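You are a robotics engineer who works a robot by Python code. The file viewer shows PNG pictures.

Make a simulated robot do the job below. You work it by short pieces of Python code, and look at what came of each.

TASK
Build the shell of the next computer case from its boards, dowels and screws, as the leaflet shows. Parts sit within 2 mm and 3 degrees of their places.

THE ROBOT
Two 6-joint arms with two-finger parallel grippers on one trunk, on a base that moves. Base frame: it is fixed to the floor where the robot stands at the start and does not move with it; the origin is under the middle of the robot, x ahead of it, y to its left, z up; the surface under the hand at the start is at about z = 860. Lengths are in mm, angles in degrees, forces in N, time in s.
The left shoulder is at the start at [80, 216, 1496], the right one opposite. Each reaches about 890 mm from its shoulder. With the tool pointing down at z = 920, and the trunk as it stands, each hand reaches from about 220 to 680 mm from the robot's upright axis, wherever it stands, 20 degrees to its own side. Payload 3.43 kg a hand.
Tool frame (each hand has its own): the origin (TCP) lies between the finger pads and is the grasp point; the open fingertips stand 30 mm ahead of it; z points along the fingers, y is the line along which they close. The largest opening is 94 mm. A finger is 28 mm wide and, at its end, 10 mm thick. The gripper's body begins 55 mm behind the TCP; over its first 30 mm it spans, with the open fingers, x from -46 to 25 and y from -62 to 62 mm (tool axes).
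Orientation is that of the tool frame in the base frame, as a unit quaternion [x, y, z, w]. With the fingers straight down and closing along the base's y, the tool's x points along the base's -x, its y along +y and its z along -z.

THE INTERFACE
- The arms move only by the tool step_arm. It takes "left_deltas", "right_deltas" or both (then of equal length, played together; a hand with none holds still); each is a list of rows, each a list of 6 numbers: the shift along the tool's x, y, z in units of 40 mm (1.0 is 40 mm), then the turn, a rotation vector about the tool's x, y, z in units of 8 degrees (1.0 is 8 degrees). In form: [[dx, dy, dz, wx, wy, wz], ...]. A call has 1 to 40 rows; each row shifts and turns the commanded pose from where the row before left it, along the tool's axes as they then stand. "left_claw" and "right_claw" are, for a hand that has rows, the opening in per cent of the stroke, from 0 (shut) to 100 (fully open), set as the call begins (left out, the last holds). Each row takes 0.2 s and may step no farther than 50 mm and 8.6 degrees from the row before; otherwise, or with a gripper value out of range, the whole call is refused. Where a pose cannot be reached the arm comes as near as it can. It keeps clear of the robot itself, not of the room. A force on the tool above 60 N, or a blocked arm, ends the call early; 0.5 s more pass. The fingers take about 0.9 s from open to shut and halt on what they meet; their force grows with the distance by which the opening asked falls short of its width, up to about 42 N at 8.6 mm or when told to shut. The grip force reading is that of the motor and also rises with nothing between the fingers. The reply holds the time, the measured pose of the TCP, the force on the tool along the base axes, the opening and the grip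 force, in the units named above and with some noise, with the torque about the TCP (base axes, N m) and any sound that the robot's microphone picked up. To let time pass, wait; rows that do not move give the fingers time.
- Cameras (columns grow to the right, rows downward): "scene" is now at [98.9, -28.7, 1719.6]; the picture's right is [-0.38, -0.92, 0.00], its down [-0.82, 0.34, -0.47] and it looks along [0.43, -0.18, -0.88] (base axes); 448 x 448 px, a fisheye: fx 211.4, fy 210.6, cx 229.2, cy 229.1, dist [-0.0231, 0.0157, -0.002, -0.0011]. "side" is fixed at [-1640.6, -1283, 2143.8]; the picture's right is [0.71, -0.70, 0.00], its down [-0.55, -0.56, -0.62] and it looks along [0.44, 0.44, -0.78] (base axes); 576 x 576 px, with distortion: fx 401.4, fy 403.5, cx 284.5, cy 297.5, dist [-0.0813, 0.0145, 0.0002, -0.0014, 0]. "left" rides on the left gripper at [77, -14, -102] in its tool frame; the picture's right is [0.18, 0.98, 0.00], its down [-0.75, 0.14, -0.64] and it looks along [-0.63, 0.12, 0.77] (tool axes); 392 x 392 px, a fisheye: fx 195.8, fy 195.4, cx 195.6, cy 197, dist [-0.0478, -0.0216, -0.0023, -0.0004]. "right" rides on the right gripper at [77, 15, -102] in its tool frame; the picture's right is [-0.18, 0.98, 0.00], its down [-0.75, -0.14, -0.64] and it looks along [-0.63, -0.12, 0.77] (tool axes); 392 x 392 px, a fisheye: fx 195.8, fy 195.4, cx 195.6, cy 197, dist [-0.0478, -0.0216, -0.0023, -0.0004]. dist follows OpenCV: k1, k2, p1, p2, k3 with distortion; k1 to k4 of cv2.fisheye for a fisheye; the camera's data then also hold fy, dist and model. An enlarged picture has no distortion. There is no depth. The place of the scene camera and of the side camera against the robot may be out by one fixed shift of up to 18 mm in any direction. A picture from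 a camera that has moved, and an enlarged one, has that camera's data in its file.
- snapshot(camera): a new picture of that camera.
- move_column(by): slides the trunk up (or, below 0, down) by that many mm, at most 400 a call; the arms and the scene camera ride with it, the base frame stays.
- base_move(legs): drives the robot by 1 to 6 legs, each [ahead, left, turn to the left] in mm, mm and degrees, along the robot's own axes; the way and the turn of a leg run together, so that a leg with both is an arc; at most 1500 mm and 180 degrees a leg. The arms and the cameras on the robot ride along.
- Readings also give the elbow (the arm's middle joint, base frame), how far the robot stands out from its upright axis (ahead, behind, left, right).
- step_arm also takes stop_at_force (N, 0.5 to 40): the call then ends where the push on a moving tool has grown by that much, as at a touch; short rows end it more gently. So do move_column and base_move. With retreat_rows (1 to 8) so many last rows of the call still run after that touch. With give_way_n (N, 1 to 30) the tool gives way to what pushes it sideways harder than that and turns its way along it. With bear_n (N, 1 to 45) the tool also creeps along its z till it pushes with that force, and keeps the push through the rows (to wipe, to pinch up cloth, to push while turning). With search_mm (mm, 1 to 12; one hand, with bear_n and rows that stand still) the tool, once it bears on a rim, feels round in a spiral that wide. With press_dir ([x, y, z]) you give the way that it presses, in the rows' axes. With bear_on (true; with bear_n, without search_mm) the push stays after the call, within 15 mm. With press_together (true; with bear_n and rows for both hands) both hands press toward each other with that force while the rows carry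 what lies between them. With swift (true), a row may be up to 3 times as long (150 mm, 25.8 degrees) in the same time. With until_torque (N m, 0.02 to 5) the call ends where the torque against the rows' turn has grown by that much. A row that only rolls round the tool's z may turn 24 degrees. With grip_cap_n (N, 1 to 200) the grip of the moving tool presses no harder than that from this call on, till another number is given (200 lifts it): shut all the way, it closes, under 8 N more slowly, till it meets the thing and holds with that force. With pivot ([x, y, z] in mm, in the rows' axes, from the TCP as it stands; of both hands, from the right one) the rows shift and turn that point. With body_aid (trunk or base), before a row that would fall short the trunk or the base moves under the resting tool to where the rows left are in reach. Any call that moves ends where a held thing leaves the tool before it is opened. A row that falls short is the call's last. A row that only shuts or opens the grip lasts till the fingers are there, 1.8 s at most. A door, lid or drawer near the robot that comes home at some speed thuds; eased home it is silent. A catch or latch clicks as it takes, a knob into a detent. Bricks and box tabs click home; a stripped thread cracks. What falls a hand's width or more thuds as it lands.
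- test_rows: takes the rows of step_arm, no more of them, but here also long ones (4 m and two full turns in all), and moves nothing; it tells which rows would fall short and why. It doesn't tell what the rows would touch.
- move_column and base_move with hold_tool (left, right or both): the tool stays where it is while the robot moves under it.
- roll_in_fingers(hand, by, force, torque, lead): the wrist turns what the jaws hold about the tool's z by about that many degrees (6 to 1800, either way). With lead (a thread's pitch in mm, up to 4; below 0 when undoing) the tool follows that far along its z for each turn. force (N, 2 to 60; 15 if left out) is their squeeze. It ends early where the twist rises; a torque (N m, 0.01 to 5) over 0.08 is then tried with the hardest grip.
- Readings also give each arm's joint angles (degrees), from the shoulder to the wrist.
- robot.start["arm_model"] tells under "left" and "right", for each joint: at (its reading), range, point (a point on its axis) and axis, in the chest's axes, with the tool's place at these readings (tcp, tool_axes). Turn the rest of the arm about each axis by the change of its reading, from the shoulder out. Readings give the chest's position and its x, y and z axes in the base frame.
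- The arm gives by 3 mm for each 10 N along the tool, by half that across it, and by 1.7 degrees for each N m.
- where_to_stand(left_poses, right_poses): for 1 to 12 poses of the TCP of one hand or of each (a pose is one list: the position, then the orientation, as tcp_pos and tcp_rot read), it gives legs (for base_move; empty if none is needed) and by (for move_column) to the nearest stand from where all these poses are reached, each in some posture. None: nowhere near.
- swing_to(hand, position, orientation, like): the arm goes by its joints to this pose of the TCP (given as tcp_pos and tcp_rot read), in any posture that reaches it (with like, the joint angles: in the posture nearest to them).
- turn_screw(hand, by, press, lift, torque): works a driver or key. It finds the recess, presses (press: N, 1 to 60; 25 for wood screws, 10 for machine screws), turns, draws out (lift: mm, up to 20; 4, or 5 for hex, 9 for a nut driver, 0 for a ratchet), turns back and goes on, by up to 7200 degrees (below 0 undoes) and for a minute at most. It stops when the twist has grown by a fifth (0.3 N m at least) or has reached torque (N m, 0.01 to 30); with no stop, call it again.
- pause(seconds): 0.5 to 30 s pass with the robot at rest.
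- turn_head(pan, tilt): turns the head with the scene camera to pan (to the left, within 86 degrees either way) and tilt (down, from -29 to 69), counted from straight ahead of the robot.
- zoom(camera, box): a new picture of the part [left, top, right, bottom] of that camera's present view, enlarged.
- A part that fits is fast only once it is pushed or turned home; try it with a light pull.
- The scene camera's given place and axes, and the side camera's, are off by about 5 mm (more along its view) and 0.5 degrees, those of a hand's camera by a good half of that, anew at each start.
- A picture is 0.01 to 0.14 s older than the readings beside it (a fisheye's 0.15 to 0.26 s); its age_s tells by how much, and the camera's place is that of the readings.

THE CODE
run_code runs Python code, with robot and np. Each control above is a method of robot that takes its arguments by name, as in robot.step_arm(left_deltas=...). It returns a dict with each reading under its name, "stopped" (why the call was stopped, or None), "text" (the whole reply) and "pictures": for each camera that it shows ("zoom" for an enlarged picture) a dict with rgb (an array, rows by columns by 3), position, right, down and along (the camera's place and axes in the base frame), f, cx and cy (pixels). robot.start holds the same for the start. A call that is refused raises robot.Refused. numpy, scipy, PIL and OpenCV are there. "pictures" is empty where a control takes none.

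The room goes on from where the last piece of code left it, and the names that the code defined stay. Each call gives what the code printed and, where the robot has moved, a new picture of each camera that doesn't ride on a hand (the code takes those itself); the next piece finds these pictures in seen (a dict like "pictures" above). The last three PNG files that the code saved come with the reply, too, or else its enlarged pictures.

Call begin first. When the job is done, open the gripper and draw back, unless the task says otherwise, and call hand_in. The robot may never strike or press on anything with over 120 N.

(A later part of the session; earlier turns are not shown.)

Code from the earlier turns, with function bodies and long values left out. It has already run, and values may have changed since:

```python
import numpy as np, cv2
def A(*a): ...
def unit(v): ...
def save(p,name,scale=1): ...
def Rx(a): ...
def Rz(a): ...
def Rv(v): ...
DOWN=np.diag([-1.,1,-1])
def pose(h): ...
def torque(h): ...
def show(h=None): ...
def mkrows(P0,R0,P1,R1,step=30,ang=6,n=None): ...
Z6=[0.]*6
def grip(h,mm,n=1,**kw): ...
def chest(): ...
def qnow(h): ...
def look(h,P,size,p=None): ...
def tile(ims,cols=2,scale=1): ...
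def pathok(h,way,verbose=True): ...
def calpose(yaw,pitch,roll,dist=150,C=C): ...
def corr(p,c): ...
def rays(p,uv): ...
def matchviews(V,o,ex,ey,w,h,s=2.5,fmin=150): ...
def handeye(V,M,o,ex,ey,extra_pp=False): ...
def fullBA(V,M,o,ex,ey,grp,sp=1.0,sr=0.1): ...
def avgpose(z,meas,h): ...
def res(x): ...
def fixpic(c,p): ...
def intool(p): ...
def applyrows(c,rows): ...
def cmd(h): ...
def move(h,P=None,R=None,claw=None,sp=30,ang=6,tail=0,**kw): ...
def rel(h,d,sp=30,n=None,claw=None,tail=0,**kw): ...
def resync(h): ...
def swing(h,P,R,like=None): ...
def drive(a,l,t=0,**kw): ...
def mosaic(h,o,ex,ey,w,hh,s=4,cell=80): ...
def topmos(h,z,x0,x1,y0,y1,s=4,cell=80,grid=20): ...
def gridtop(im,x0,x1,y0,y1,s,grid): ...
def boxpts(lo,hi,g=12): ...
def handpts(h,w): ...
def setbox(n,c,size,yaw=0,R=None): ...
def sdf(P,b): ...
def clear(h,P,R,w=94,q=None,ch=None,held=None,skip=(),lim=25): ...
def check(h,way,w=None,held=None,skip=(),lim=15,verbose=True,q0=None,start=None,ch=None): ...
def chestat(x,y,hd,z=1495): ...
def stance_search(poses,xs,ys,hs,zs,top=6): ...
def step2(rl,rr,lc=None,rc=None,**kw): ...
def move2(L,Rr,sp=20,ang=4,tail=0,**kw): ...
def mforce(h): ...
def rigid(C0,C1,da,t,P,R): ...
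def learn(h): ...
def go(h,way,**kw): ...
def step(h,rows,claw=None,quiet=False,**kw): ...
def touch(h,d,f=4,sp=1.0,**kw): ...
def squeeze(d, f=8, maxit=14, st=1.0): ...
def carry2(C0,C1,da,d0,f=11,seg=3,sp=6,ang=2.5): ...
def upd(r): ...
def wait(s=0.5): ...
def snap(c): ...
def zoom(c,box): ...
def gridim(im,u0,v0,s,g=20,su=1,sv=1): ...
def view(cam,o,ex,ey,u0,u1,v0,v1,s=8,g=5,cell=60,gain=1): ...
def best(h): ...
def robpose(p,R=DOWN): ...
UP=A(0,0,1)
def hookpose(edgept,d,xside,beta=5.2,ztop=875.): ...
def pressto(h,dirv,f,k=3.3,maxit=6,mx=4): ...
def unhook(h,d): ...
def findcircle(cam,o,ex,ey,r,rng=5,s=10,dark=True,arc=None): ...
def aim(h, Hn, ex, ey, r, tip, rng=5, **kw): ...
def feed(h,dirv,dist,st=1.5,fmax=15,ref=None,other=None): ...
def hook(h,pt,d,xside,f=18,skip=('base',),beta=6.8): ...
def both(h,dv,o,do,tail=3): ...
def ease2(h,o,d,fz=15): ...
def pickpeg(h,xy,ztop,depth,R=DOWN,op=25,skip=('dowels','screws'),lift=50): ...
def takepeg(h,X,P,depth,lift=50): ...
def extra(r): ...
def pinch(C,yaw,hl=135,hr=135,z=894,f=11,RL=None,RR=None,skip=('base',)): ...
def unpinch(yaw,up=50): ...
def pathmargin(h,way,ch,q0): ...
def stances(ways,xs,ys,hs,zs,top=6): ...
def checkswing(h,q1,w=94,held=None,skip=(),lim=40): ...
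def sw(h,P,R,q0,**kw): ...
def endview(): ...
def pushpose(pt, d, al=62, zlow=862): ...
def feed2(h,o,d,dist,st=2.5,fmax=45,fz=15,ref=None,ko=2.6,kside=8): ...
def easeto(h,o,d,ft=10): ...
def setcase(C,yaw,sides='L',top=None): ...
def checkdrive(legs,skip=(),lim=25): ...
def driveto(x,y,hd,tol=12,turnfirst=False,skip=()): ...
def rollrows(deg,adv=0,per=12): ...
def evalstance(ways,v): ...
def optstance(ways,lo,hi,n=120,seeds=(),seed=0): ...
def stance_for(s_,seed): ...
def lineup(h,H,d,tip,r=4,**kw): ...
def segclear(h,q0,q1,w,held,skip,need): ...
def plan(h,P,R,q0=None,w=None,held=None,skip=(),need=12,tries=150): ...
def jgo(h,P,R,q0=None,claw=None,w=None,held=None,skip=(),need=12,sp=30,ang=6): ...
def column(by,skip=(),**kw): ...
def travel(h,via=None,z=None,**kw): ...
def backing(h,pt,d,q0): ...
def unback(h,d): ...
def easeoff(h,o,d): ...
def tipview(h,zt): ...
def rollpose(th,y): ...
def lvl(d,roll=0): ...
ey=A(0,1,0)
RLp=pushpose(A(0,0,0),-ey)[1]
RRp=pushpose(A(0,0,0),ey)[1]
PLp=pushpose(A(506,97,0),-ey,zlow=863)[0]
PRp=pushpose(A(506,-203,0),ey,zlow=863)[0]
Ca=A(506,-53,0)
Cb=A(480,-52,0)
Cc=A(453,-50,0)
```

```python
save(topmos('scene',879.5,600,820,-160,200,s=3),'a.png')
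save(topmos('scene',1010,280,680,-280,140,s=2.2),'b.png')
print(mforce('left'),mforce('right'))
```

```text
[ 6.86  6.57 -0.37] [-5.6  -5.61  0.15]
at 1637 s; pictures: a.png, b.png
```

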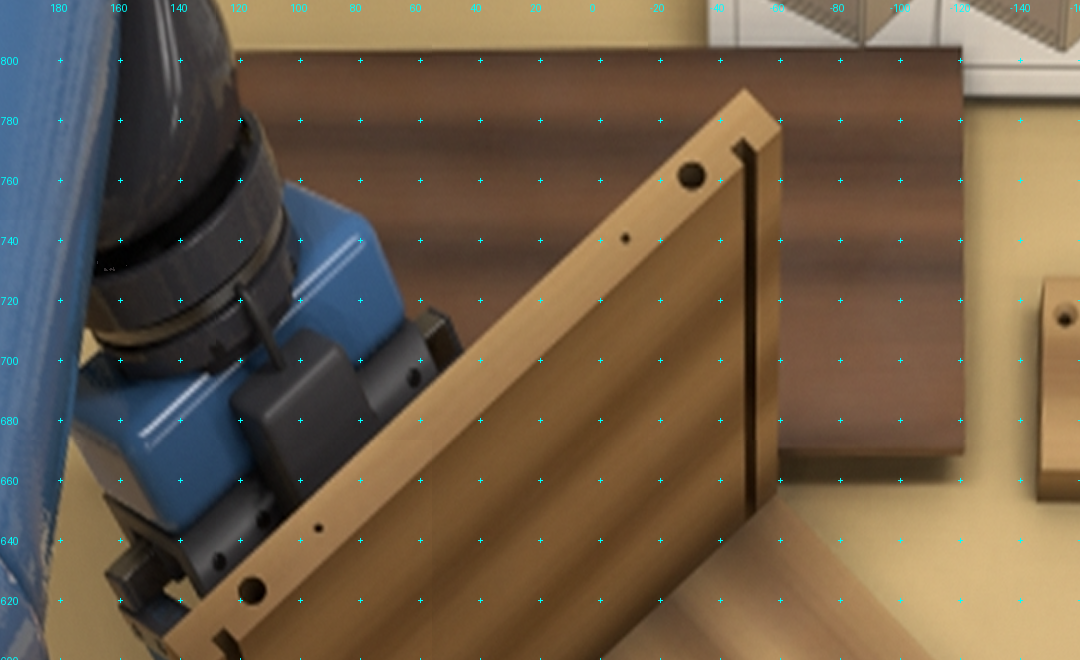

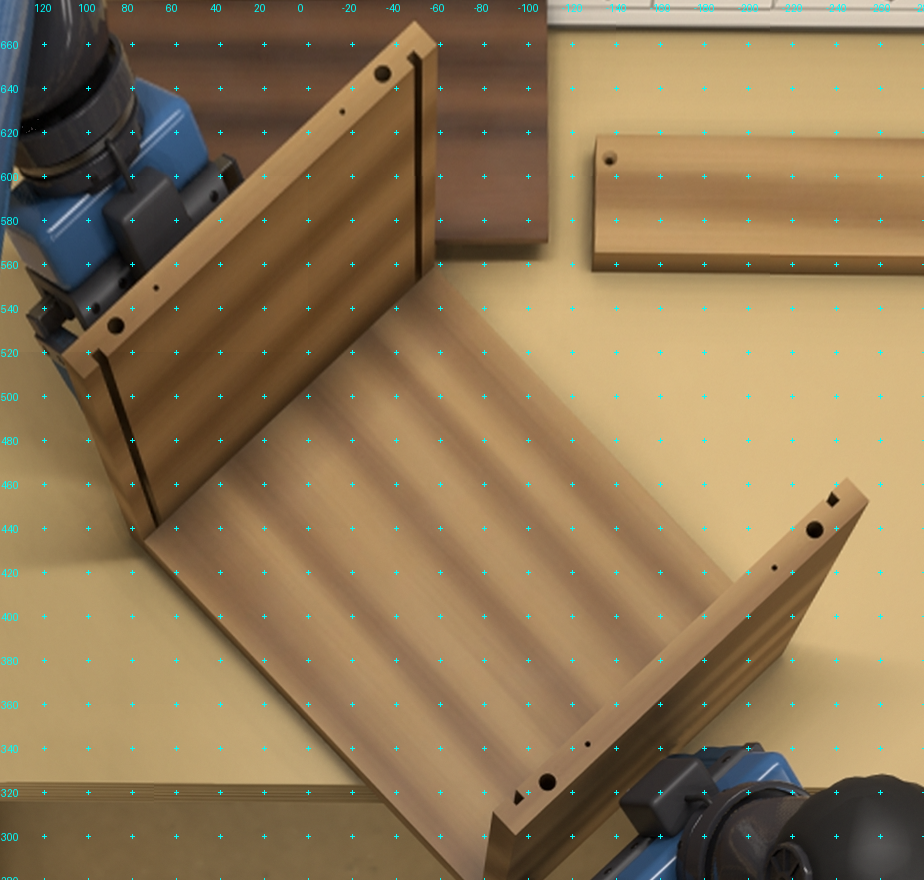

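```python
setbox('panelN',(729,22,870),[135,282,19])
d7=Rz(-47)@A(0,1,0)
carry2(A(0,0,0),-d7*29,0,-d7,f=11,seg=2)
show()
save(topmos('scene',1010,260,680,-300,120,s=2.2),'b.png')
```

```text
squeeze 0 [7.8 7.3 0.2] [-5.  -5.   0.1] gap 352.5
  squeeze 0 [8.3 8.2 0.2] [-5.1 -5.  -0.2] gap 351.7
left P [561.7  51.4 897.6] x [ 0.648  0.608 -0.458] z [-0.331 -0.315 -0.889] F [8.6 8.6 0.4] T [ 0.17 -0.16  0.09] w 94.1 g 0.0 q [  -4   40   45   21 -103 -130]
right P [ 304.1 -188.   897.8] x [-0.647 -0.61  -0.457] z [ 0.332  0.314 -0.889] F [-5.2 -5.1 -0.1] T [-0.09  0.11  0.09] w 94.0 g 0.0 q [ -4 -28 128  17 -79 -39]
at 1640 s; pictures: scene, side, b.png
```

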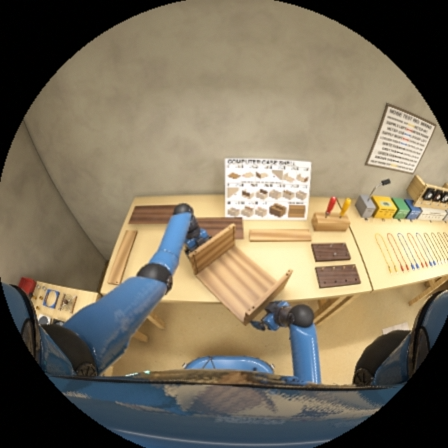

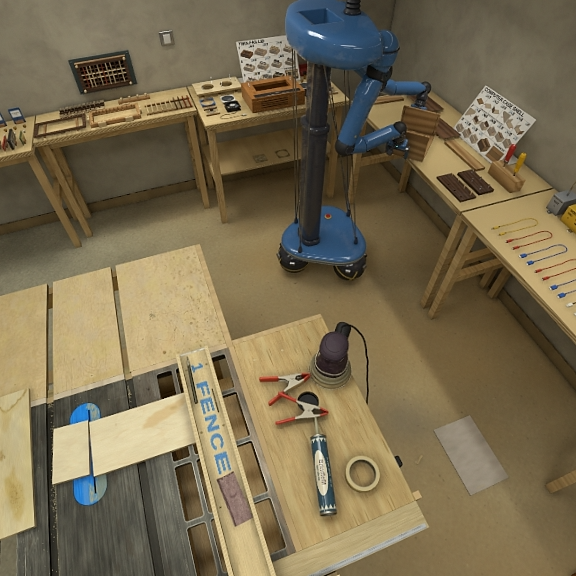

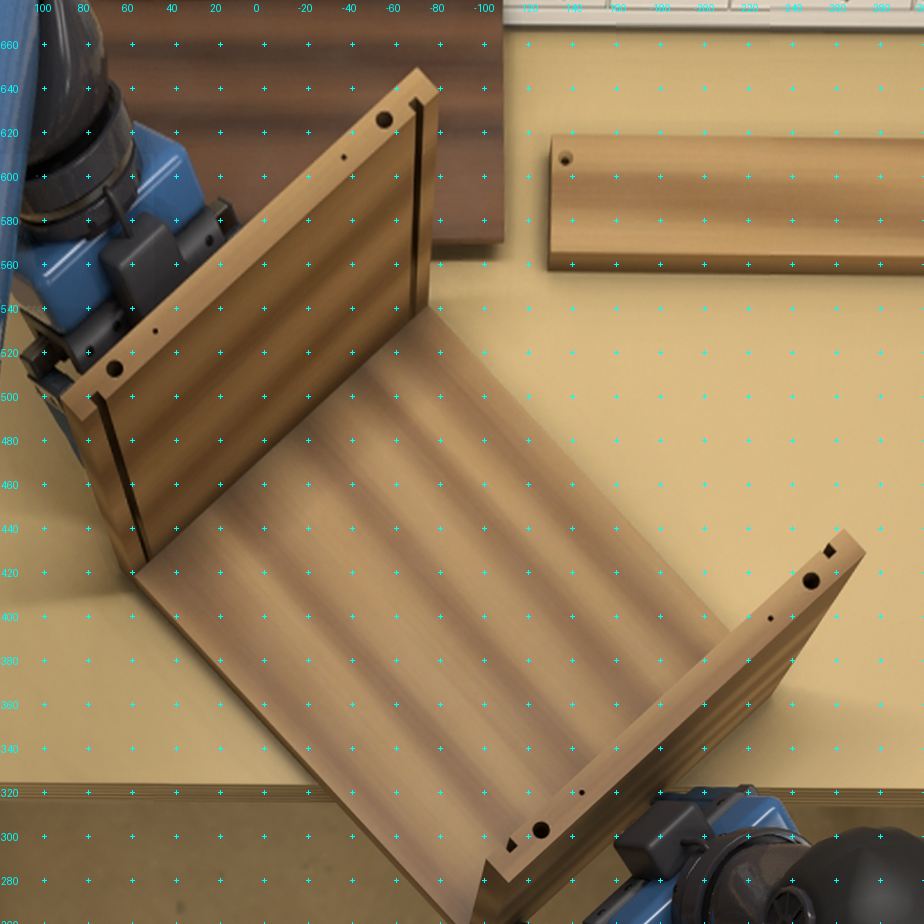

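```python
lib='''
def casefit(cam,C,yaw,off=(0,0),which=(0,1,2,3),z=1010,rng=6,r=4,dark=True):
    L=np.array([[-83.3,142.5],[83.3,142.5],[-83.3,-142.5],[83.3,-142.5]]); X=[]; ims=[]
    for i in which:
        n=A(C[0]+off[0],C[1]+off[1],z)+Rz(yaw)@A(L[i,0],L[i,1],0)
        x,im,b=findcircle(cam,n,A(0,-1,0),A(-1,0,0),r,rng=rng,s=8,dark=dark); X.append(x[:2]-off); ims.append(im)
    X=np.array(X); Lw=L[list(which)]; a=Lw-Lw.mean(0); b=X-X.mean(0)
    yw=np.degrees(np.arctan2((a[:,0]*b[:,1]-a[:,1]*b[:,0]).sum(),(a*b).sum())); Q=Rz(yw)[:2,:2]; c=X.mean(0)-Q@Lw.mean(0)
    print('  case',c.round(1),'yaw %.2f'%yw,'res',(X-c-Lw@Q.T).round(1).tolist()); return A(c[0],c[1],0),yw,tile(ims,len(ims))
'''
open('lib34.py','w').write(lib); exec(lib)
for i in range(3): both('right',-d7*2.5,'left',d7*2.5,tail=1)
wait(); show()
C7,yaw7,im=casefit('scene',(457,-92.3),-47.2,off=(7.5,2)); save(im,'a.png')
setcase(C7,yaw7,'LR'); d7=Rz(yaw7)@A(0,1,0)
unback('left',d7); unback('right',-d7)
for h,sg in (('left',1),('right',-1)):
    P,R=cmd(h); go(h,[(P+sg*d7*10+A(0,0,60),R)]); travel(h,z=1100)
show()
```

```text
left P [563.8  52.7 896.8] x [ 0.647  0.601 -0.468] z [-0.343 -0.319 -0.884] F [ 0.9 -0.3  0.2] T [ 0.01 -0.04  0.02] w 94.1 g 0.2 q [  -4   42   42   21 -102 -131]
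right P [ 298.9 -191.3  896.8] x [-0.647 -0.604 -0.464] z [ 0.34   0.316 -0.886] F [ 0.4 -0.9  0.2] T [0. 0. 0.] w 94.0 g 0.0 q [ -3 -28 129  18 -79 -41]
  case [456.4 -92.7] yaw -47.22 res [[0.2, 0.4], [0.3, 0.2], [-0.3, -0.0], [-0.2, -0.6]]
  left path margin 12, end [  -2.   47.   36.   20. -103. -133.] {}
  right path margin 13, end [  4. -32. 134.  20. -84. -47.] {}
  left path margin 1, end [  -2.   47.   48.   21. -114. -130.] {}
  jgo left 3 pts; q [  0.  -0. 138.   1. -93.  -0.] err [1.8 1.2 0.8]
  right path margin 2, end [  7. -30. 145.  21. -96. -45.] {}
  jgo right 3 pts; q [ -0.  -0. 139.  -0. -93.   0.] err [-0.4  0.7  1.3]
left P [ 475.3  164.7 1100.1] x [-0.704  0.004 -0.71 ] z [ 0.71  -0.012 -0.704] F [ 0.2  0.2 -0.5] T [0.04 0.01 0.01] w 94.1 g 0.1 q [  0   0 138   1 -93   0]
right P [ 470.  -267.1 1101.3] x [-0.708  0.004 -0.706] z [ 0.706 -0.005 -0.708] F [-0.3  0.1  0. ] T [ 0.02 -0.01  0.  ] w 94.0 g 0.1 q [  0   0 139   0 -93   0]
at 1660 s; pictures: scene, side, a.png
```

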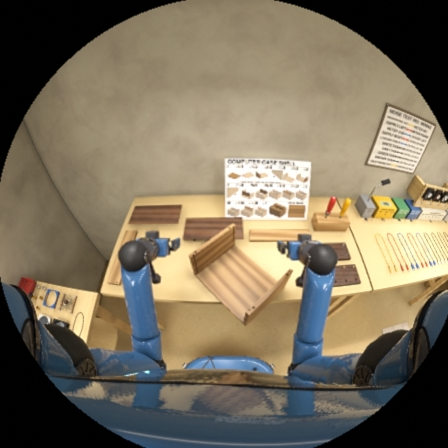

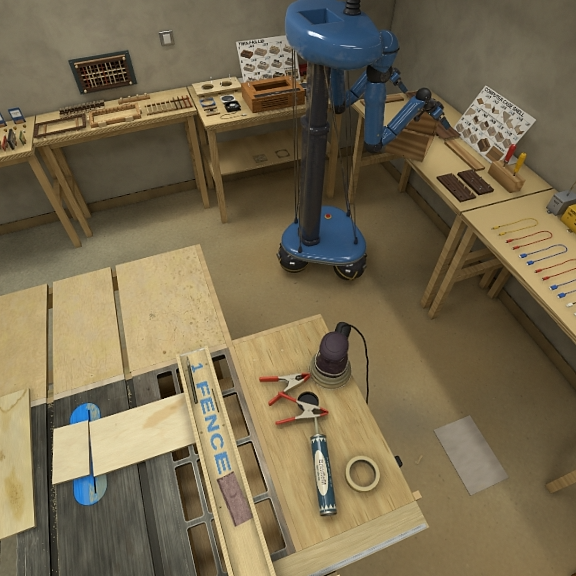

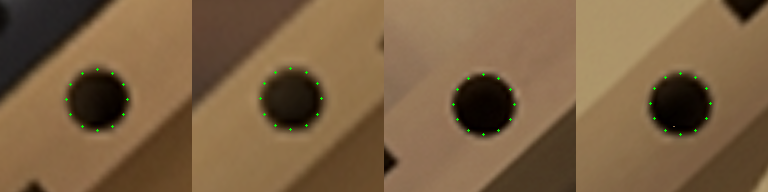

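```python
column(100); driveto(-20,-320,0)
jgo('right',A(560.8,-536,1000),DOWN,[0,10,90,0,-80,0],claw=25)
X,P,im=pickpeg('right',(560.8,-536),895,5); save(im,'a.png')
```

```text
chest [ -27.08  -48.74 1495.5 ] None 
  base [ -19.4 -326.7   -0.5]
  jgo right 2 pts; q [  -1.   24.   77.    0. -101.    1.] err [-2.6 -3.9 -1.1]
  right path margin 18, end [ -1.  24.  70.   0. -94.   1.] {}
  right path margin 26, end [ -1.  25.  64.  -0. -89.   1.] {}
  top at [ 560.5 -536.5  895. ] tool [ 1.2 -1.1 39.2] score 0.29
at 1669 s; pictures: scene, side, a.png
```

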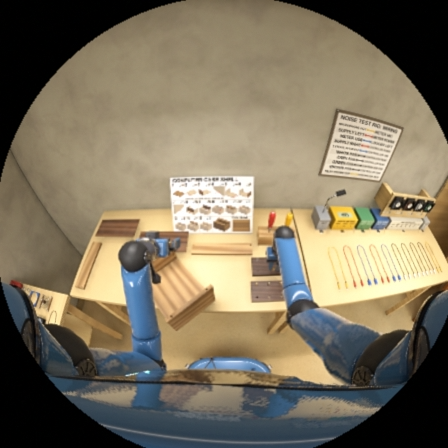

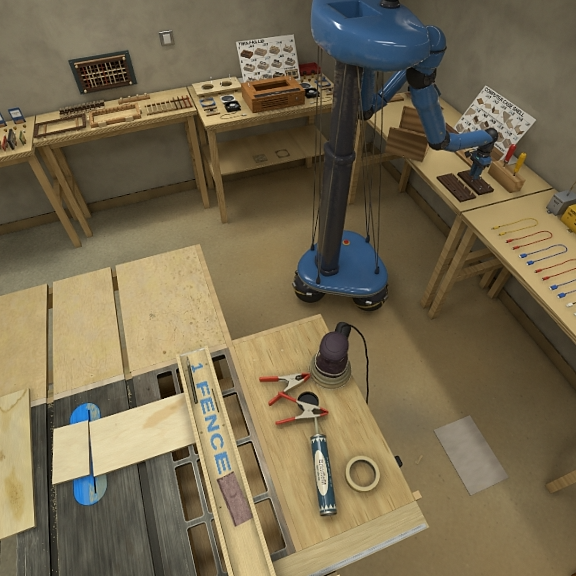

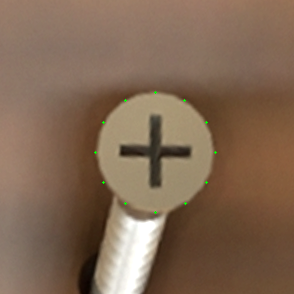

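```python
im=takepeg('right',X,P,6); save(tile([im,look('right',pose('right')[0]+A(0,0,-40),70)]),'a.png'); show('right')
```

```text
closed 6.5 [-0.  -0.2  0.6]
right P [ 559.2 -536.6  969. ] x [-1.     0.003  0.   ] z [ 0.  0. -1.] F [-0.1  0.6  0.1] T [ 0.03  0.03 -0.02] w 6.5 g 42.1 q [ -1  24  72   0 -96   1]
at 1675 s; pictures: scene, side, a.png
```

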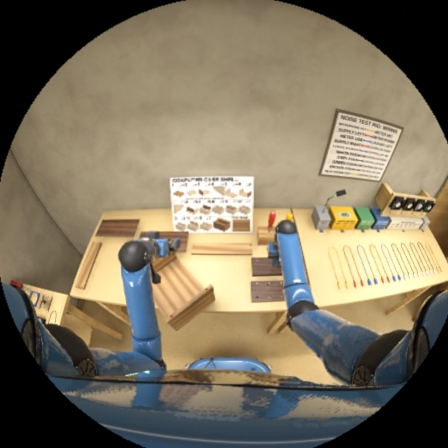

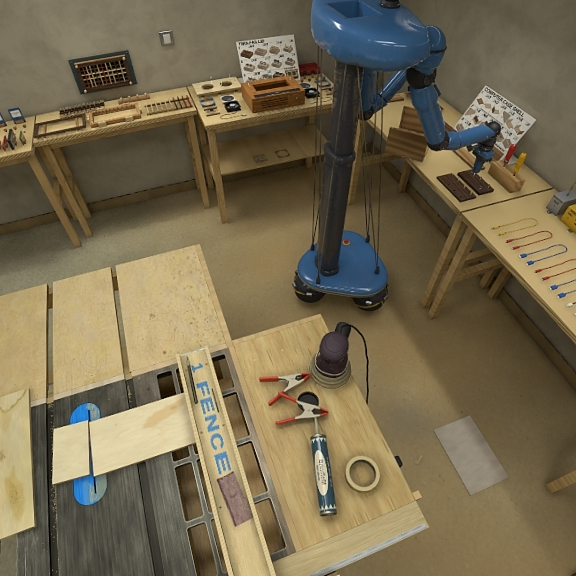

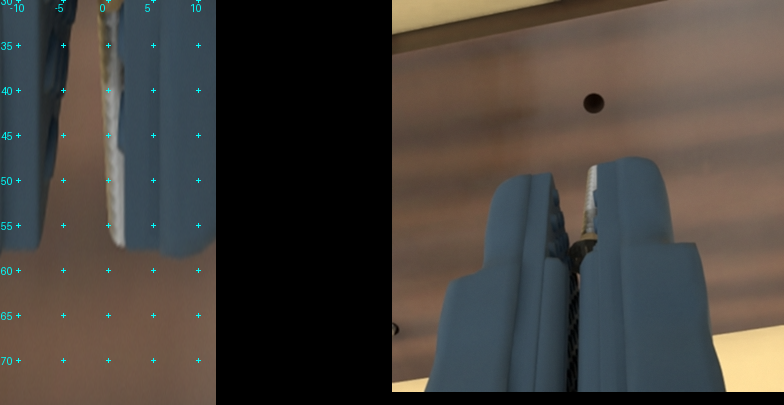

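```python
H7=C7+A(0,0,867.5)-d7*150; print(H7)
wR=[(H7-d7*45,lvl(d7,r)) for r in (-60,0,60)]+[(H7-d7*165,lvl(d7,r)) for r in (90,0,-90)]
Pb,Rb=pushpose(C7+d7*150,-d7,zlow=862.5)
ways7=[('right',wR,[[16,5,64,92,-85,9]]),('left',[(Pb+d7*28+A(0,0,25),Rb),(Pb,Rb)],[[12,44,41,24,-100,-121]])]
st7=optstance(ways7,(-350,-150,-45,1250),(-20,150,20,1496),n=200,seeds=[(-93,75,-24,1375),(-120,60,-24,1400)])
travel('right',z=1170); travel('left',z=1170)
```

```text
[ 346.25 -194.62  867.5 ]
margin 16 [ -70.   86.  -32. 1430.] [(array([  7.,  15.,  38.,  95., -83.,  -8.]), array([ 26.,  16.,  37.,  83., -99., -38.])), (array([  20.,   42.,   40.,   23.,  -98., -126.]), array([  18.,   39.,   41.,   23.,  -95., -124.]))]
  jgo right 2 pts; q [ -0.  -4. 136.  -0. -87.   0.] err [-0.7 -2.3  0.8]
  jgo left 2 pts; q [  0.  -4. 135.   1. -86.  -0.] err [ 1.3  2.  -0.2]
at 1679 s; pictures: scene, side
```

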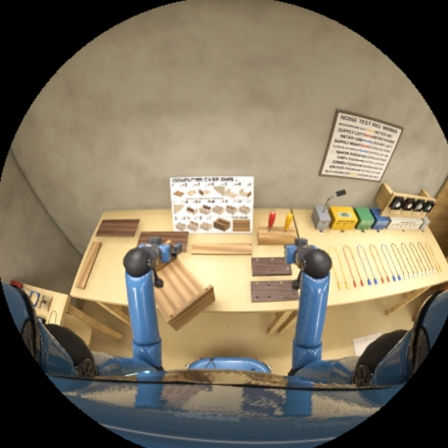

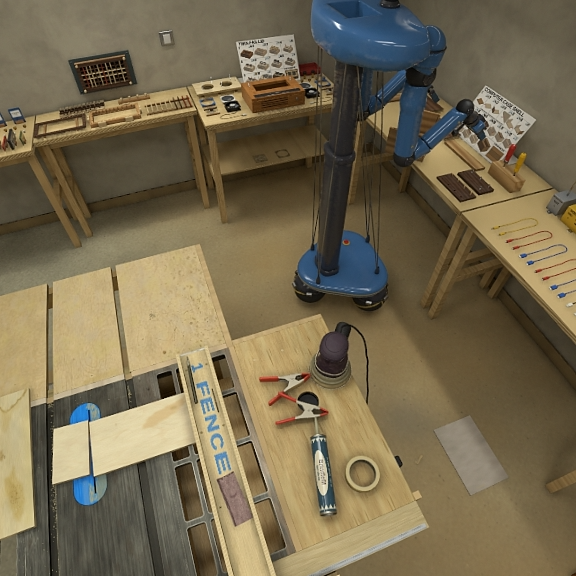

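```python
print(evalstance(ways7,(-75,80,-30,1410)))
ST7=(-75,80,-30)
driveto(*ST7); column(1410-chest()[0][2])
backing('left',C7+d7*150,d7,[20,42,40,23,-98,-126])
jgo('right',H7-d7*110,lvl(d7),[16,10,50,92,-85,9]); show()
save(tile([look('right',H7,120),look('scene',H7,350)]),'a.png')
```

```text
(np.float64(14.36388661479036), [[array([  8.24,   9.4 ,  50.48,  94.54, -82.24,  -0.41]), array([  8.24,   9.4 ,  50.48,  94.54, -82.24,  -0.41]), array([  8.24,   9.4 ,  50.48,  94.53, -82.24,  59.6 ]), array([  8.24,   9.41,  50.48,  94.53, -82.24, 119.6 ]), array([ 27.82,   9.77,  49.98,  84.61, -99.15, 149.33]), array([ 27.82,   9.76,  50.  ,  84.61, -99.15,  59.34]), array([ 27.82,   9.76,  49.98,  84.61, -99.15, -30.67])], [array([  18.63,   43.  ,   41.19,   22.77, -100.64, -124.87]), array([  18.63,   43.  ,   41.19,   22.77, -100.64, -124.87]), array([  16.36,   39.88,   42.4 ,   23.26,  -97.99, -123.52])]])
  base [-76.5  71.6 -30.2]
  chest [ -75.97   75.01 1410.8 ] None 
  jgo left 3 pts; q [  20.   42.   42.   23. -101. -125.] err [-1.5  1.3 -2.9]
  left path margin 16, end [  18.   41.   41.   23.  -98. -125.] {'tips-table': 2.5, 'tips-sideL': 6.0}
  backing at -1.2 [1.3 1.1 0.2]
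  jgo right 2 pts; q [ 18.   8.  53.  90. -90.  60.] err [ 0.  -0.6 -1.8]
left P [585.7  25.5 895.4] x [ 0.649  0.598 -0.47 ] z [-0.346 -0.318 -0.883] F [ 1.9  0.4 -0.1] T [ 0.03 -0.02  0.1 ] w 94.1 g 0.1 q [  17   39   43   23  -99 -124]
right P [ 265.5 -269.9  865.7] x [0.004 0.002 1.   ] z [ 0.736  0.677 -0.004] F [-0.3 -0.5  0.4] T [-0.01  0.02 -0.04] w 6.5 g 42.1 q [ 18   8  53  90 -90  60]
at 1707 s; pictures: scene, side, a.png
```

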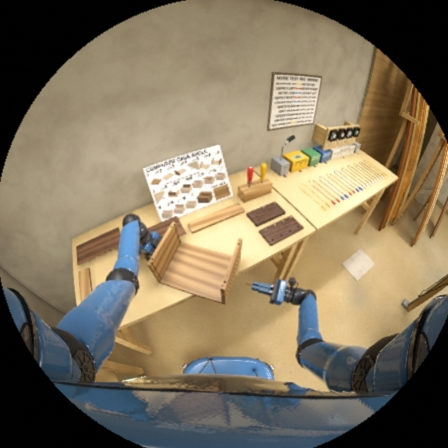

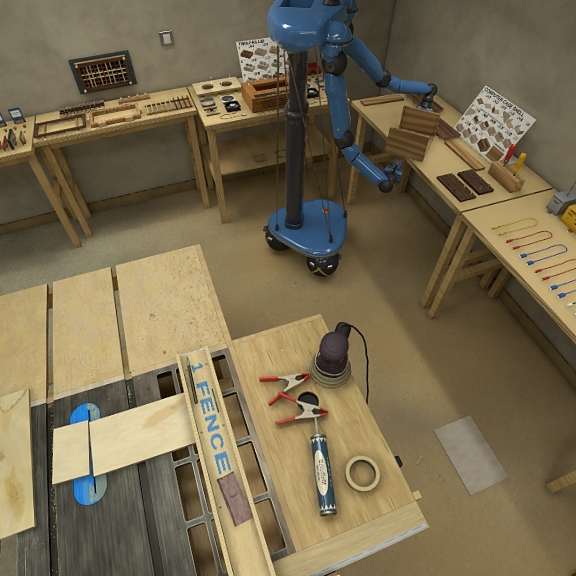

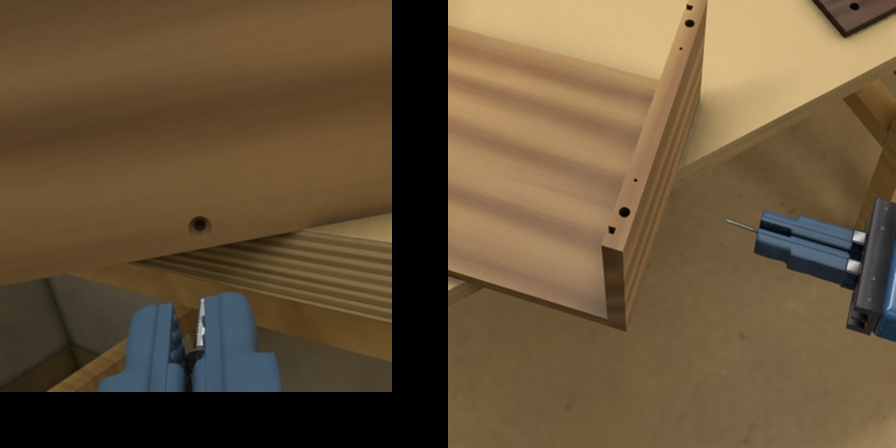

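```python
P,R=best('right')
im1=view('scene',P,R[:,1],R[:,2],-20,20,10,75,s=8)
lat=np.cross(UP,d7)
X,im2,b=findcircle('right',H7,-lat,-UP,4,rng=6,s=14); print(X,R.T@(X-P),b)
im3=view('right',P,R[:,1],R[:,2],-12,12,30,75,s=10)
save(tile([im1,im2,im3],3),'a.png')
```

```text
[ 347.06 -195.5   866.9 ] [  1.44   0.64 110.43] (np.float64(0.17239655207695168), np.float64(1.1999999999999744), np.float64(0.5999999999999766), 4)
at 1707 s; pictures: a.png
```

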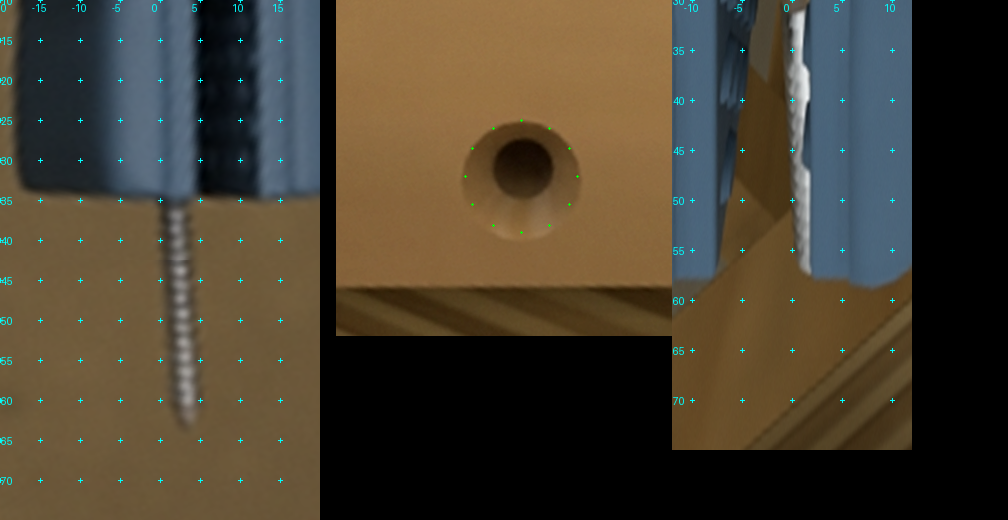

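```python
tipS=A(0,1.8,57); H7m=X-UP*0.3
Rs=lvl(d7)@Rx(2.8); P0,R0=cmd('right'); Pm,Rm=best('right')
go('right',[(H7m-d7*20-Rs@tipS+(P0-Pm),Rs)],sp=8,stop_at_force=5); wait()
X,im2,b=findcircle('right',H7m,-lat,-UP,4.2,rng=5,s=14); P,R=best('right'); e=X-(P+R@tipS); print(X,e@lat,e[2],e@d7)
rel('right',e-d7*5,sp=3,tail=2)
P,R=best('right')
save(tile([im2,look('right',H7m,40),view('scene',P,R[:,1],R[:,2],-20,20,10,75,s=6)],3),'a.png')
```

```text
right path margin 25, end [ 13.  11.  48.  91. -89.  59.] {}
[ 347.34 -195.8   867.6 ] -0.7324704152306083 -0.5626173470428739 19.207251152372006
at 1711 s; pictures: scene, side, a.png
```

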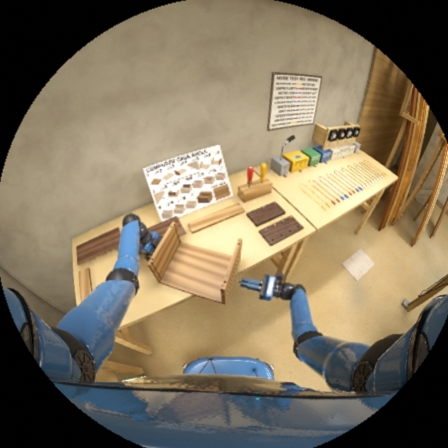

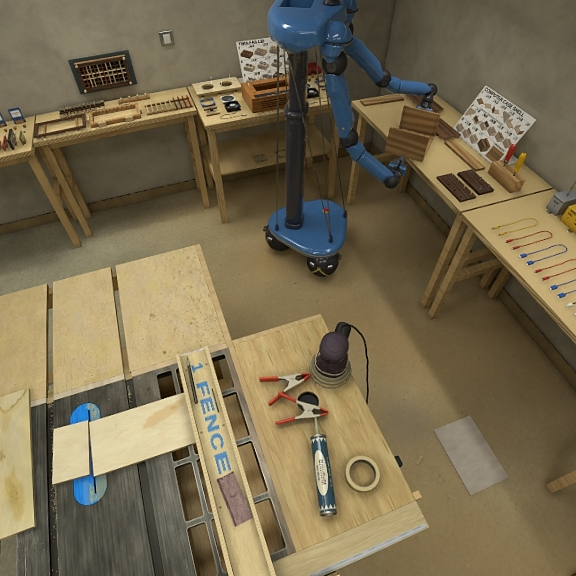

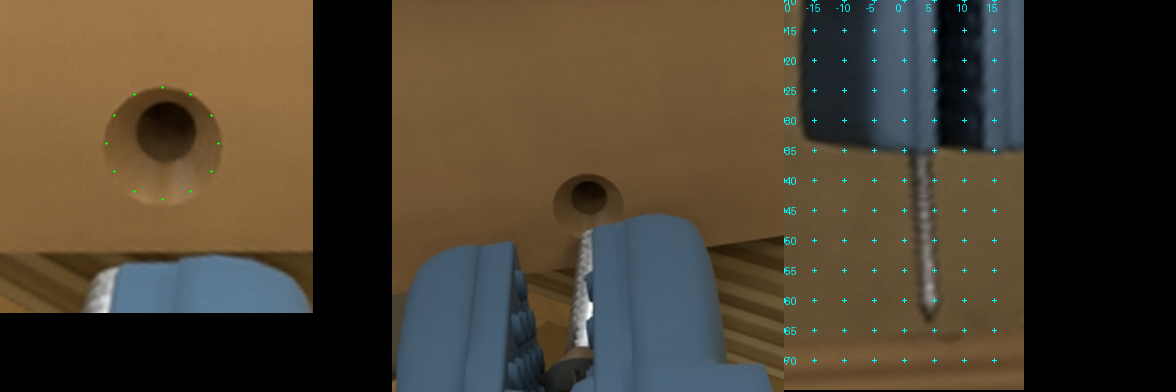

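```python
Pref=best('right')[0]+d7*5
feed('right',d7,9,st=1.5,fmax=3,ref=Pref,other='left')
save(look('right',H7m,40),'a.png')
```

```text
s -4.7 (cmd -3.5) F along 0.3 Ftool [-0.3 -0.2 -0.3] T [0.   0.02 0.02] other 1.7
   s -2.7 (cmd -2.0) F along -0.1 Ftool [ 0.  -0.2  0.1] T [-0.02  0.02 -0.01] other 1.6
   s -1.5 (cmd -0.5) F along 0.2 Ftool [ 0.2 -0.2 -0.2] T [0.04 0.02 0.  ] other 1.5
   s 0.3 (cmd 1.0) F along 0.9 Ftool [ 0.4  0.4 -0.9] T [0.   0.07 0.02] other 1.6
   s 1.0 (cmd 2.5) F along 1.3 Ftool [ 1.1 -0.3 -1.3] T [-0.02  0.04  0.03] other 2.0
   s 1.3 (cmd 4.0) F along 2.8 Ftool [ 1.1 -0.2 -2.8] T [ 0.02  0.06 -0.02] other 2.6
at 1717 s; pictures: scene, side, a.png
```

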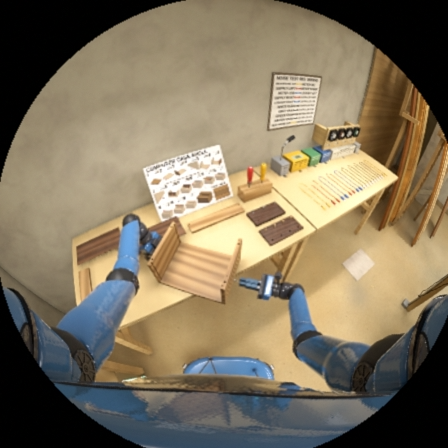

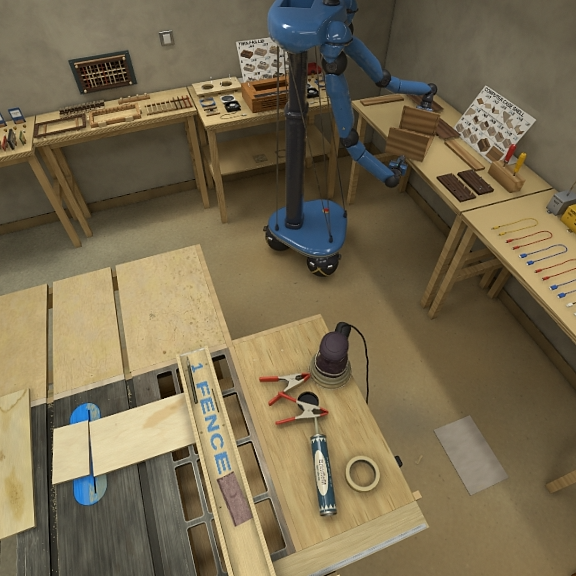

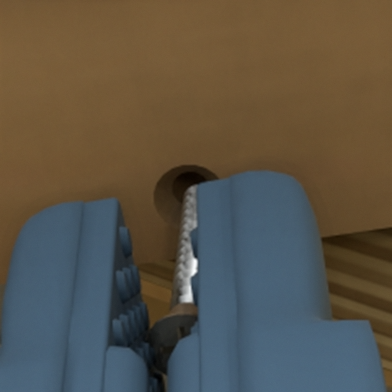

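```python
rel('right',UP*1.2-d7*0.5,tail=3); print(pose('right')[1].T@mforce('right'))
feed('right',d7,4,st=1,fmax=3.5,ref=Pref,other='left')
save(look('right',H7m,30),'a.png')
```

```text
[-0.33 -1.67 -0.86]
   s 3.1 (cmd 4.5) F along 1.0 Ftool [-0.7 -2.6 -0.8] T [ 0.13 -0.02  0.02] other 1.9
   s 4.0 (cmd 5.5) F along 1.2 Ftool [-0.  -1.7 -1.1] T [ 0.06 -0.   -0.  ] other 2.0
   s 5.2 (cmd 6.5) F along 0.6 Ftool [ 0.2 -1.9 -0.6] T [ 0.11 -0.02 -0.  ] other 1.8
   s 5.0 (cmd 7.5) F along 1.1 Ftool [-0.4 -1.6 -1. ] T [ 0.09 -0.05  0.07] other 2.1
at 1722 s; pictures: scene, side, a.png
```

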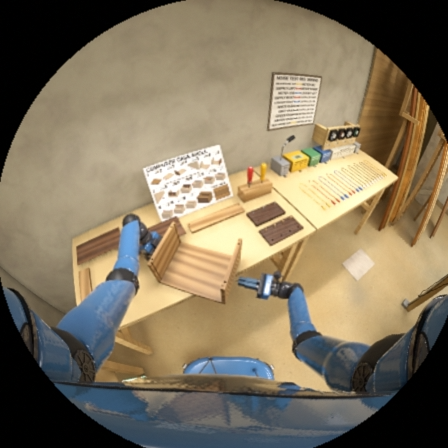

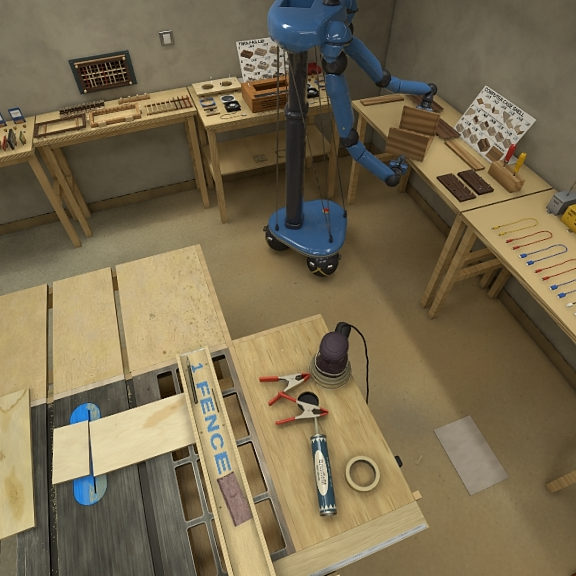

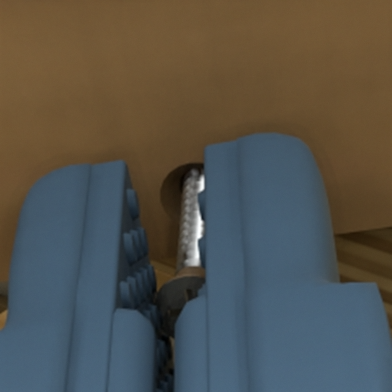

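```python
R=cmd('right')[1]; rel('right',-R[:,1]*0.7,tail=2)
feed('right',d7,14,st=1.4,fmax=4.5,ref=Pref,other='left')
save(look('right',H7m,30),'a.png')
```

```text
s 8.2 (cmd 8.8) F along 0.1 Ftool [-0.2 -0.  -0.1] T [-0.01  0.    0.01] other 1.2
   s 9.0 (cmd 10.2) F along 0.4 Ftool [-0.7  0.2 -0.4] T [ 0.03 -0.03  0.01] other 1.6
   s 11.4 (cmd 11.6) F along 0.1 Ftool [ 0.5 -0.3 -0.1] T [-0.01  0.02 -0.02] other 1.3
   s 12.1 (cmd 13.0) F along 0.4 Ftool [ 0.7 -0.3 -0.4] T [ 0.    0.04 -0.01] other 1.5
   s 13.0 (cmd 14.4) F along 0.7 Ftool [ 0.6  0.  -0.7] T [0.04 0.05 0.07] other 1.5
   s 13.5 (cmd 15.8) F along 1.5 Ftool [ 0.8  0.  -1.5] T [ 0.    0.04 -0.01] other 2.1
   s 15.2 (cmd 17.2) F along 2.5 Ftool [ 1.3 -0.9 -2.5] T [ 0.03  0.05 -0.02] other 2.3
   s 15.6 (cmd 18.6) F along 5.9 Ftool [ 1.2 -1.6 -5.8] T [ 0.06  0.06 -0.01] other 3.1
at 1731 s; pictures: scene, side, a.png
```

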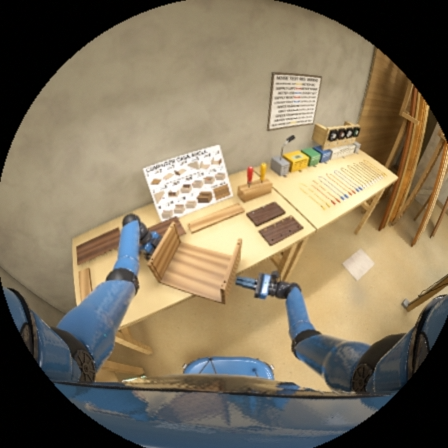

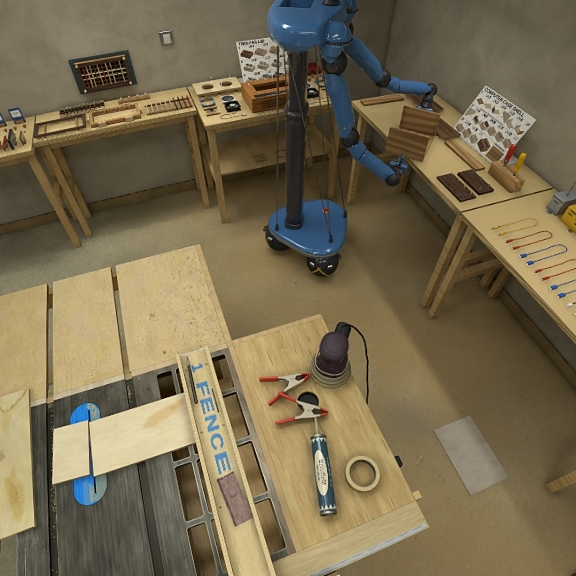

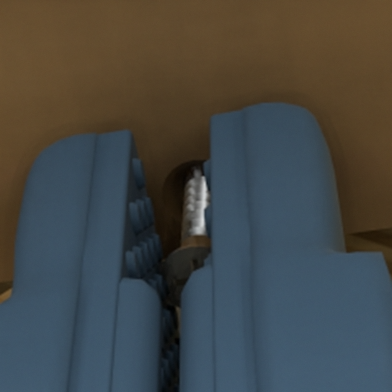

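```python
lib='''
def spin(h,axpt,d,deg,adv=0,per=8,tail=3):
    P,R=cmd(h); n=int(np.ceil(abs(deg)/per)); rows=[]; P0,R0=P,R
    for i in range(1,n+1):
        Q=Rv(unit(d)*deg*i/n); P1=axpt+Q@(P-axpt)+unit(d)*adv*i/n; R1=Q@R
        rows+=mkrows(P0,R0,P1,R1,n=1); P0,R0=P1,R1
    r=step(h,rows+[Z6]*tail); R=pose(h)[1]
    print('  spin',deg,'F along %.1f'%(-mforce(h)@d),'Ftool',(R.T@mforce(h)).round(1),'T',(R.T@torque(h)).round(3)); return r
'''
open('lib35.py','w').write(lib); exec(lib)
R=cmd('right')[1]; rel('right',-R[:,1]*0.6+UP*0.5-d7*1.2,tail=3); print(R.T@mforce('right'))
P,R=cmd('right'); ax=P+R@A(0,0.2,24)
spin('right',ax,d7,-45)
pressto('right',d7,7); print((pose('right')[0]-Pref)@d7)
spin('right',ax,d7,70,adv=0.4); spin('right',ax,d7,70,adv=0.4); print((best('right')[0]-Pref)@d7,qnow('right'))
```

```text
[-0.71  0.3  -3.32]
  spin -45 F along 4.2 Ftool [ 0.4 -1.9 -4.1] T [ 0.11  0.   -0.01]
  press right [-5.  -3.3  0.7] [ 316.5 -225.   868.9]
14.859745713853922
  spin 70 F along 4.9 Ftool [ 0.   1.1 -4.9] T [-0.06 -0.01 -0.09]
  spin 70 F along 3.4 Ftool [ 0.5  2.8 -3.6] T [-0.11  0.04 -0.09]
16.322156367505702 [  6.6  10.6  47.   97.8 -82.4 151.8]
at 1740 s; pictures: scene, side
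```

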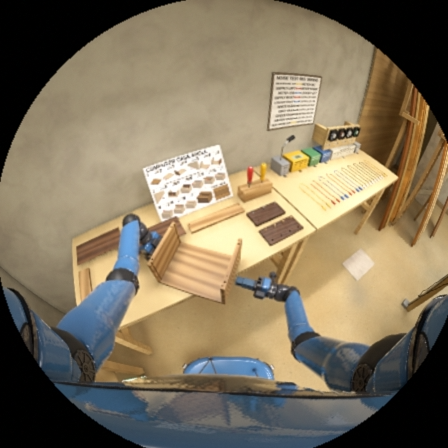

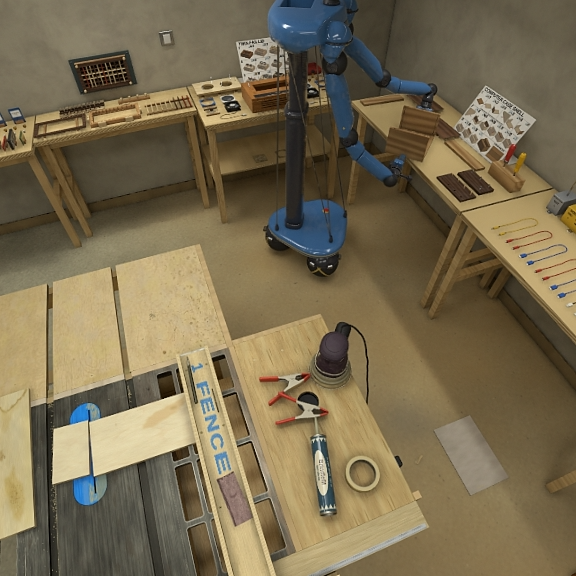

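```python
R=cmd('right')[1]; rel('right',R[:,1]*0.8,tail=1)
feed('right',-d7,3,st=1,fmax=2.0,other='left')
```

```text
s 0.0 (cmd -1.7) F along -1.1 Ftool [ 0.   2.3 -1.2] T [-0.01 -0.01 -0.1 ] other -1.7
   s 0.1 (cmd -0.7) F along 1.9 Ftool [-0.8  0.9  1.8] T [ 0.03 -0.04 -0.03] other -1.0
   s 0.0 (cmd 0.3) F along 3.1 Ftool [0.3 2.1 3.1] T [-0.02  0.06 -0.08] other -0.6
at 1743 s; pictures: scene, side
```

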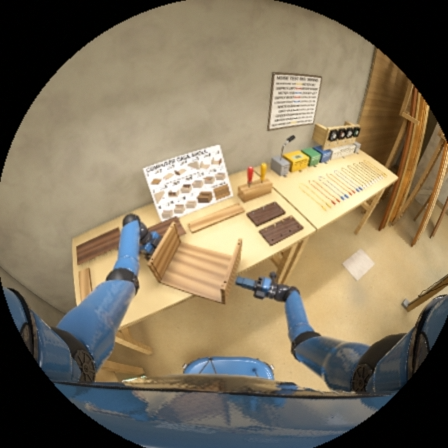

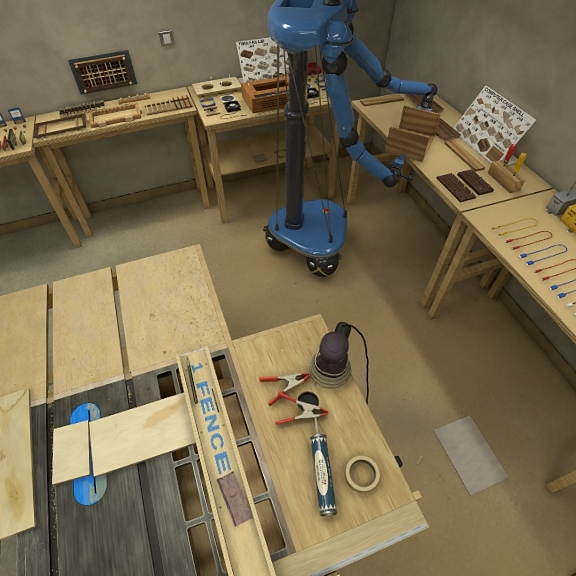

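```python
rel('right',d7*1.3,tail=1); grip('right',22,n=2); rel('right',-d7*25,sp=5,tail=1)
go('right',[(H7m-d7*85,lvl(d7))],sp=10)
save(tile([look('right',H7m-d7*10,60),view('scene',H7m,-lat,d7,-25,25,-40,10,s=8)]),'a.png')
X,im2,b=findcircle('right',H7m-d7*17,-lat,-UP,3.9,rng=4,s=14,dark=None); print(X,b); save(im2,'b.png')
```

```text
right path margin 28, end [ 14.   8.  52.  92. -87.  60.] {}
[ 334.38 -206.83  867.1 ] (np.float64(0.25303556056260745), np.float64(-0.2999999999999967), np.float64(-0.4999999999999969), 3.9)
at 1750 s; pictures: scene, side, a.png, b.png
```

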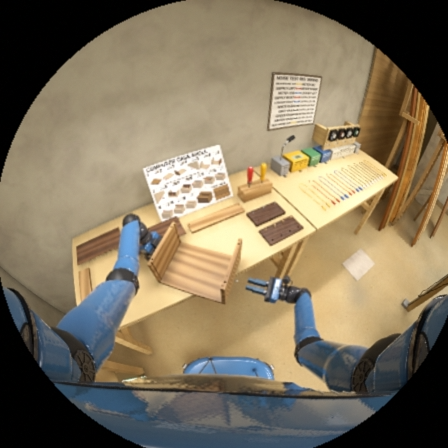

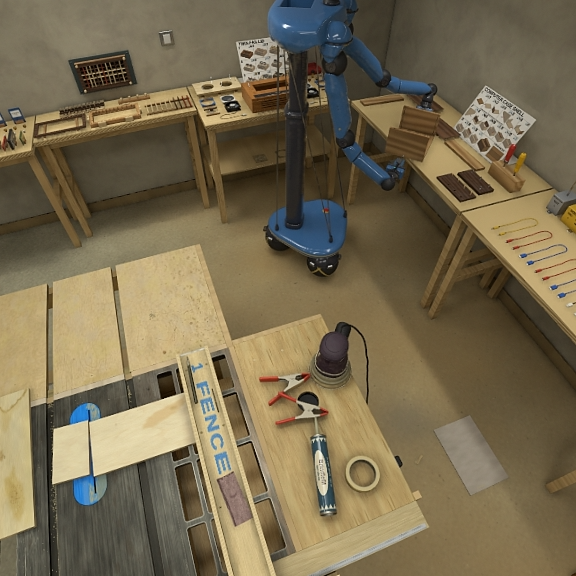

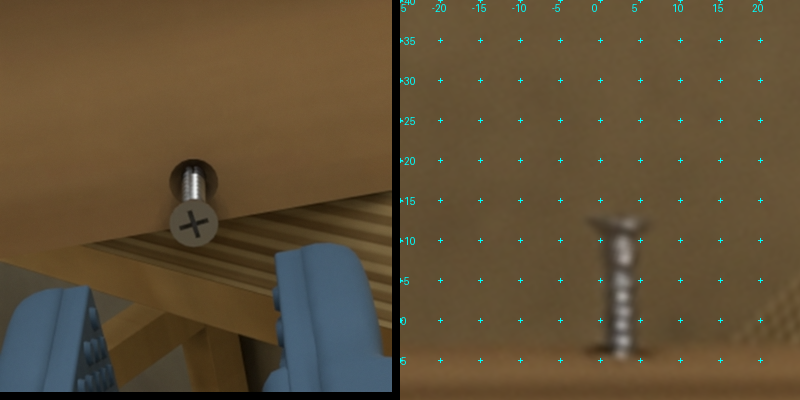

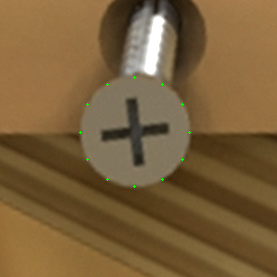

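```python
HD7=X.copy()
go('right',[(H7m-d7*130+UP*40,lvl(d7))],sp=20)
unback('left',d7); P,R=cmd('left'); go('left',[(P+d7*8+UP*40,R)])
travel('left',z=1100); travel('right',z=1100); column(1496-chest()[0][2])
for sg in (90,-90):
    Rd=Rz(sg)@DOWN
    wD=[('right',[(A(757,-533,1105),Rd),(A(757,-533,1000),Rd)],[[0,30,50,0,-90,90],[0,30,50,0,-90,-90]])]
    st=optstance(wD,(-60,-500,-10,1495),(30,-200,50,1496),n=80,seeds=[(0,-330,45,1496),(20,-330,10,1496)])
```

```text
right path margin 21, end [ 21.   4.  66.  89. -94.  70.] {}
  left path margin 14, end [  19.   42.   42.   23. -101. -125.] {}
  left path margin 7, end [  20.   42.   50.   23. -108. -123.] {}
  jgo left 3 pts; q [ -1.  -1. 137.  -1. -90.   1.] err [ 0.2 -1.7  0.8]
  jgo right 2 pts; q [  1.  -2. 137.   0. -90.  -1.] err [-1.  -2.1 -1.1]
  chest [ -75.03   75.11 1496.2 ] None 
margin 13 [   9. -200.   25. 1496.] [(array([  41.,   47.,   55.,   -0., -102., -106.]), array([  41.,   50.,   31.,   -0.,  -81., -106.]))]
margin 13 [   9. -200.   25. 1496.] [(array([  41.,   47.,   55.,   -0., -102.,   74.]), array([ 41.,  50.,  31.,  -0., -81.,  74.]))]
at 1769 s; pictures: scene, side
```

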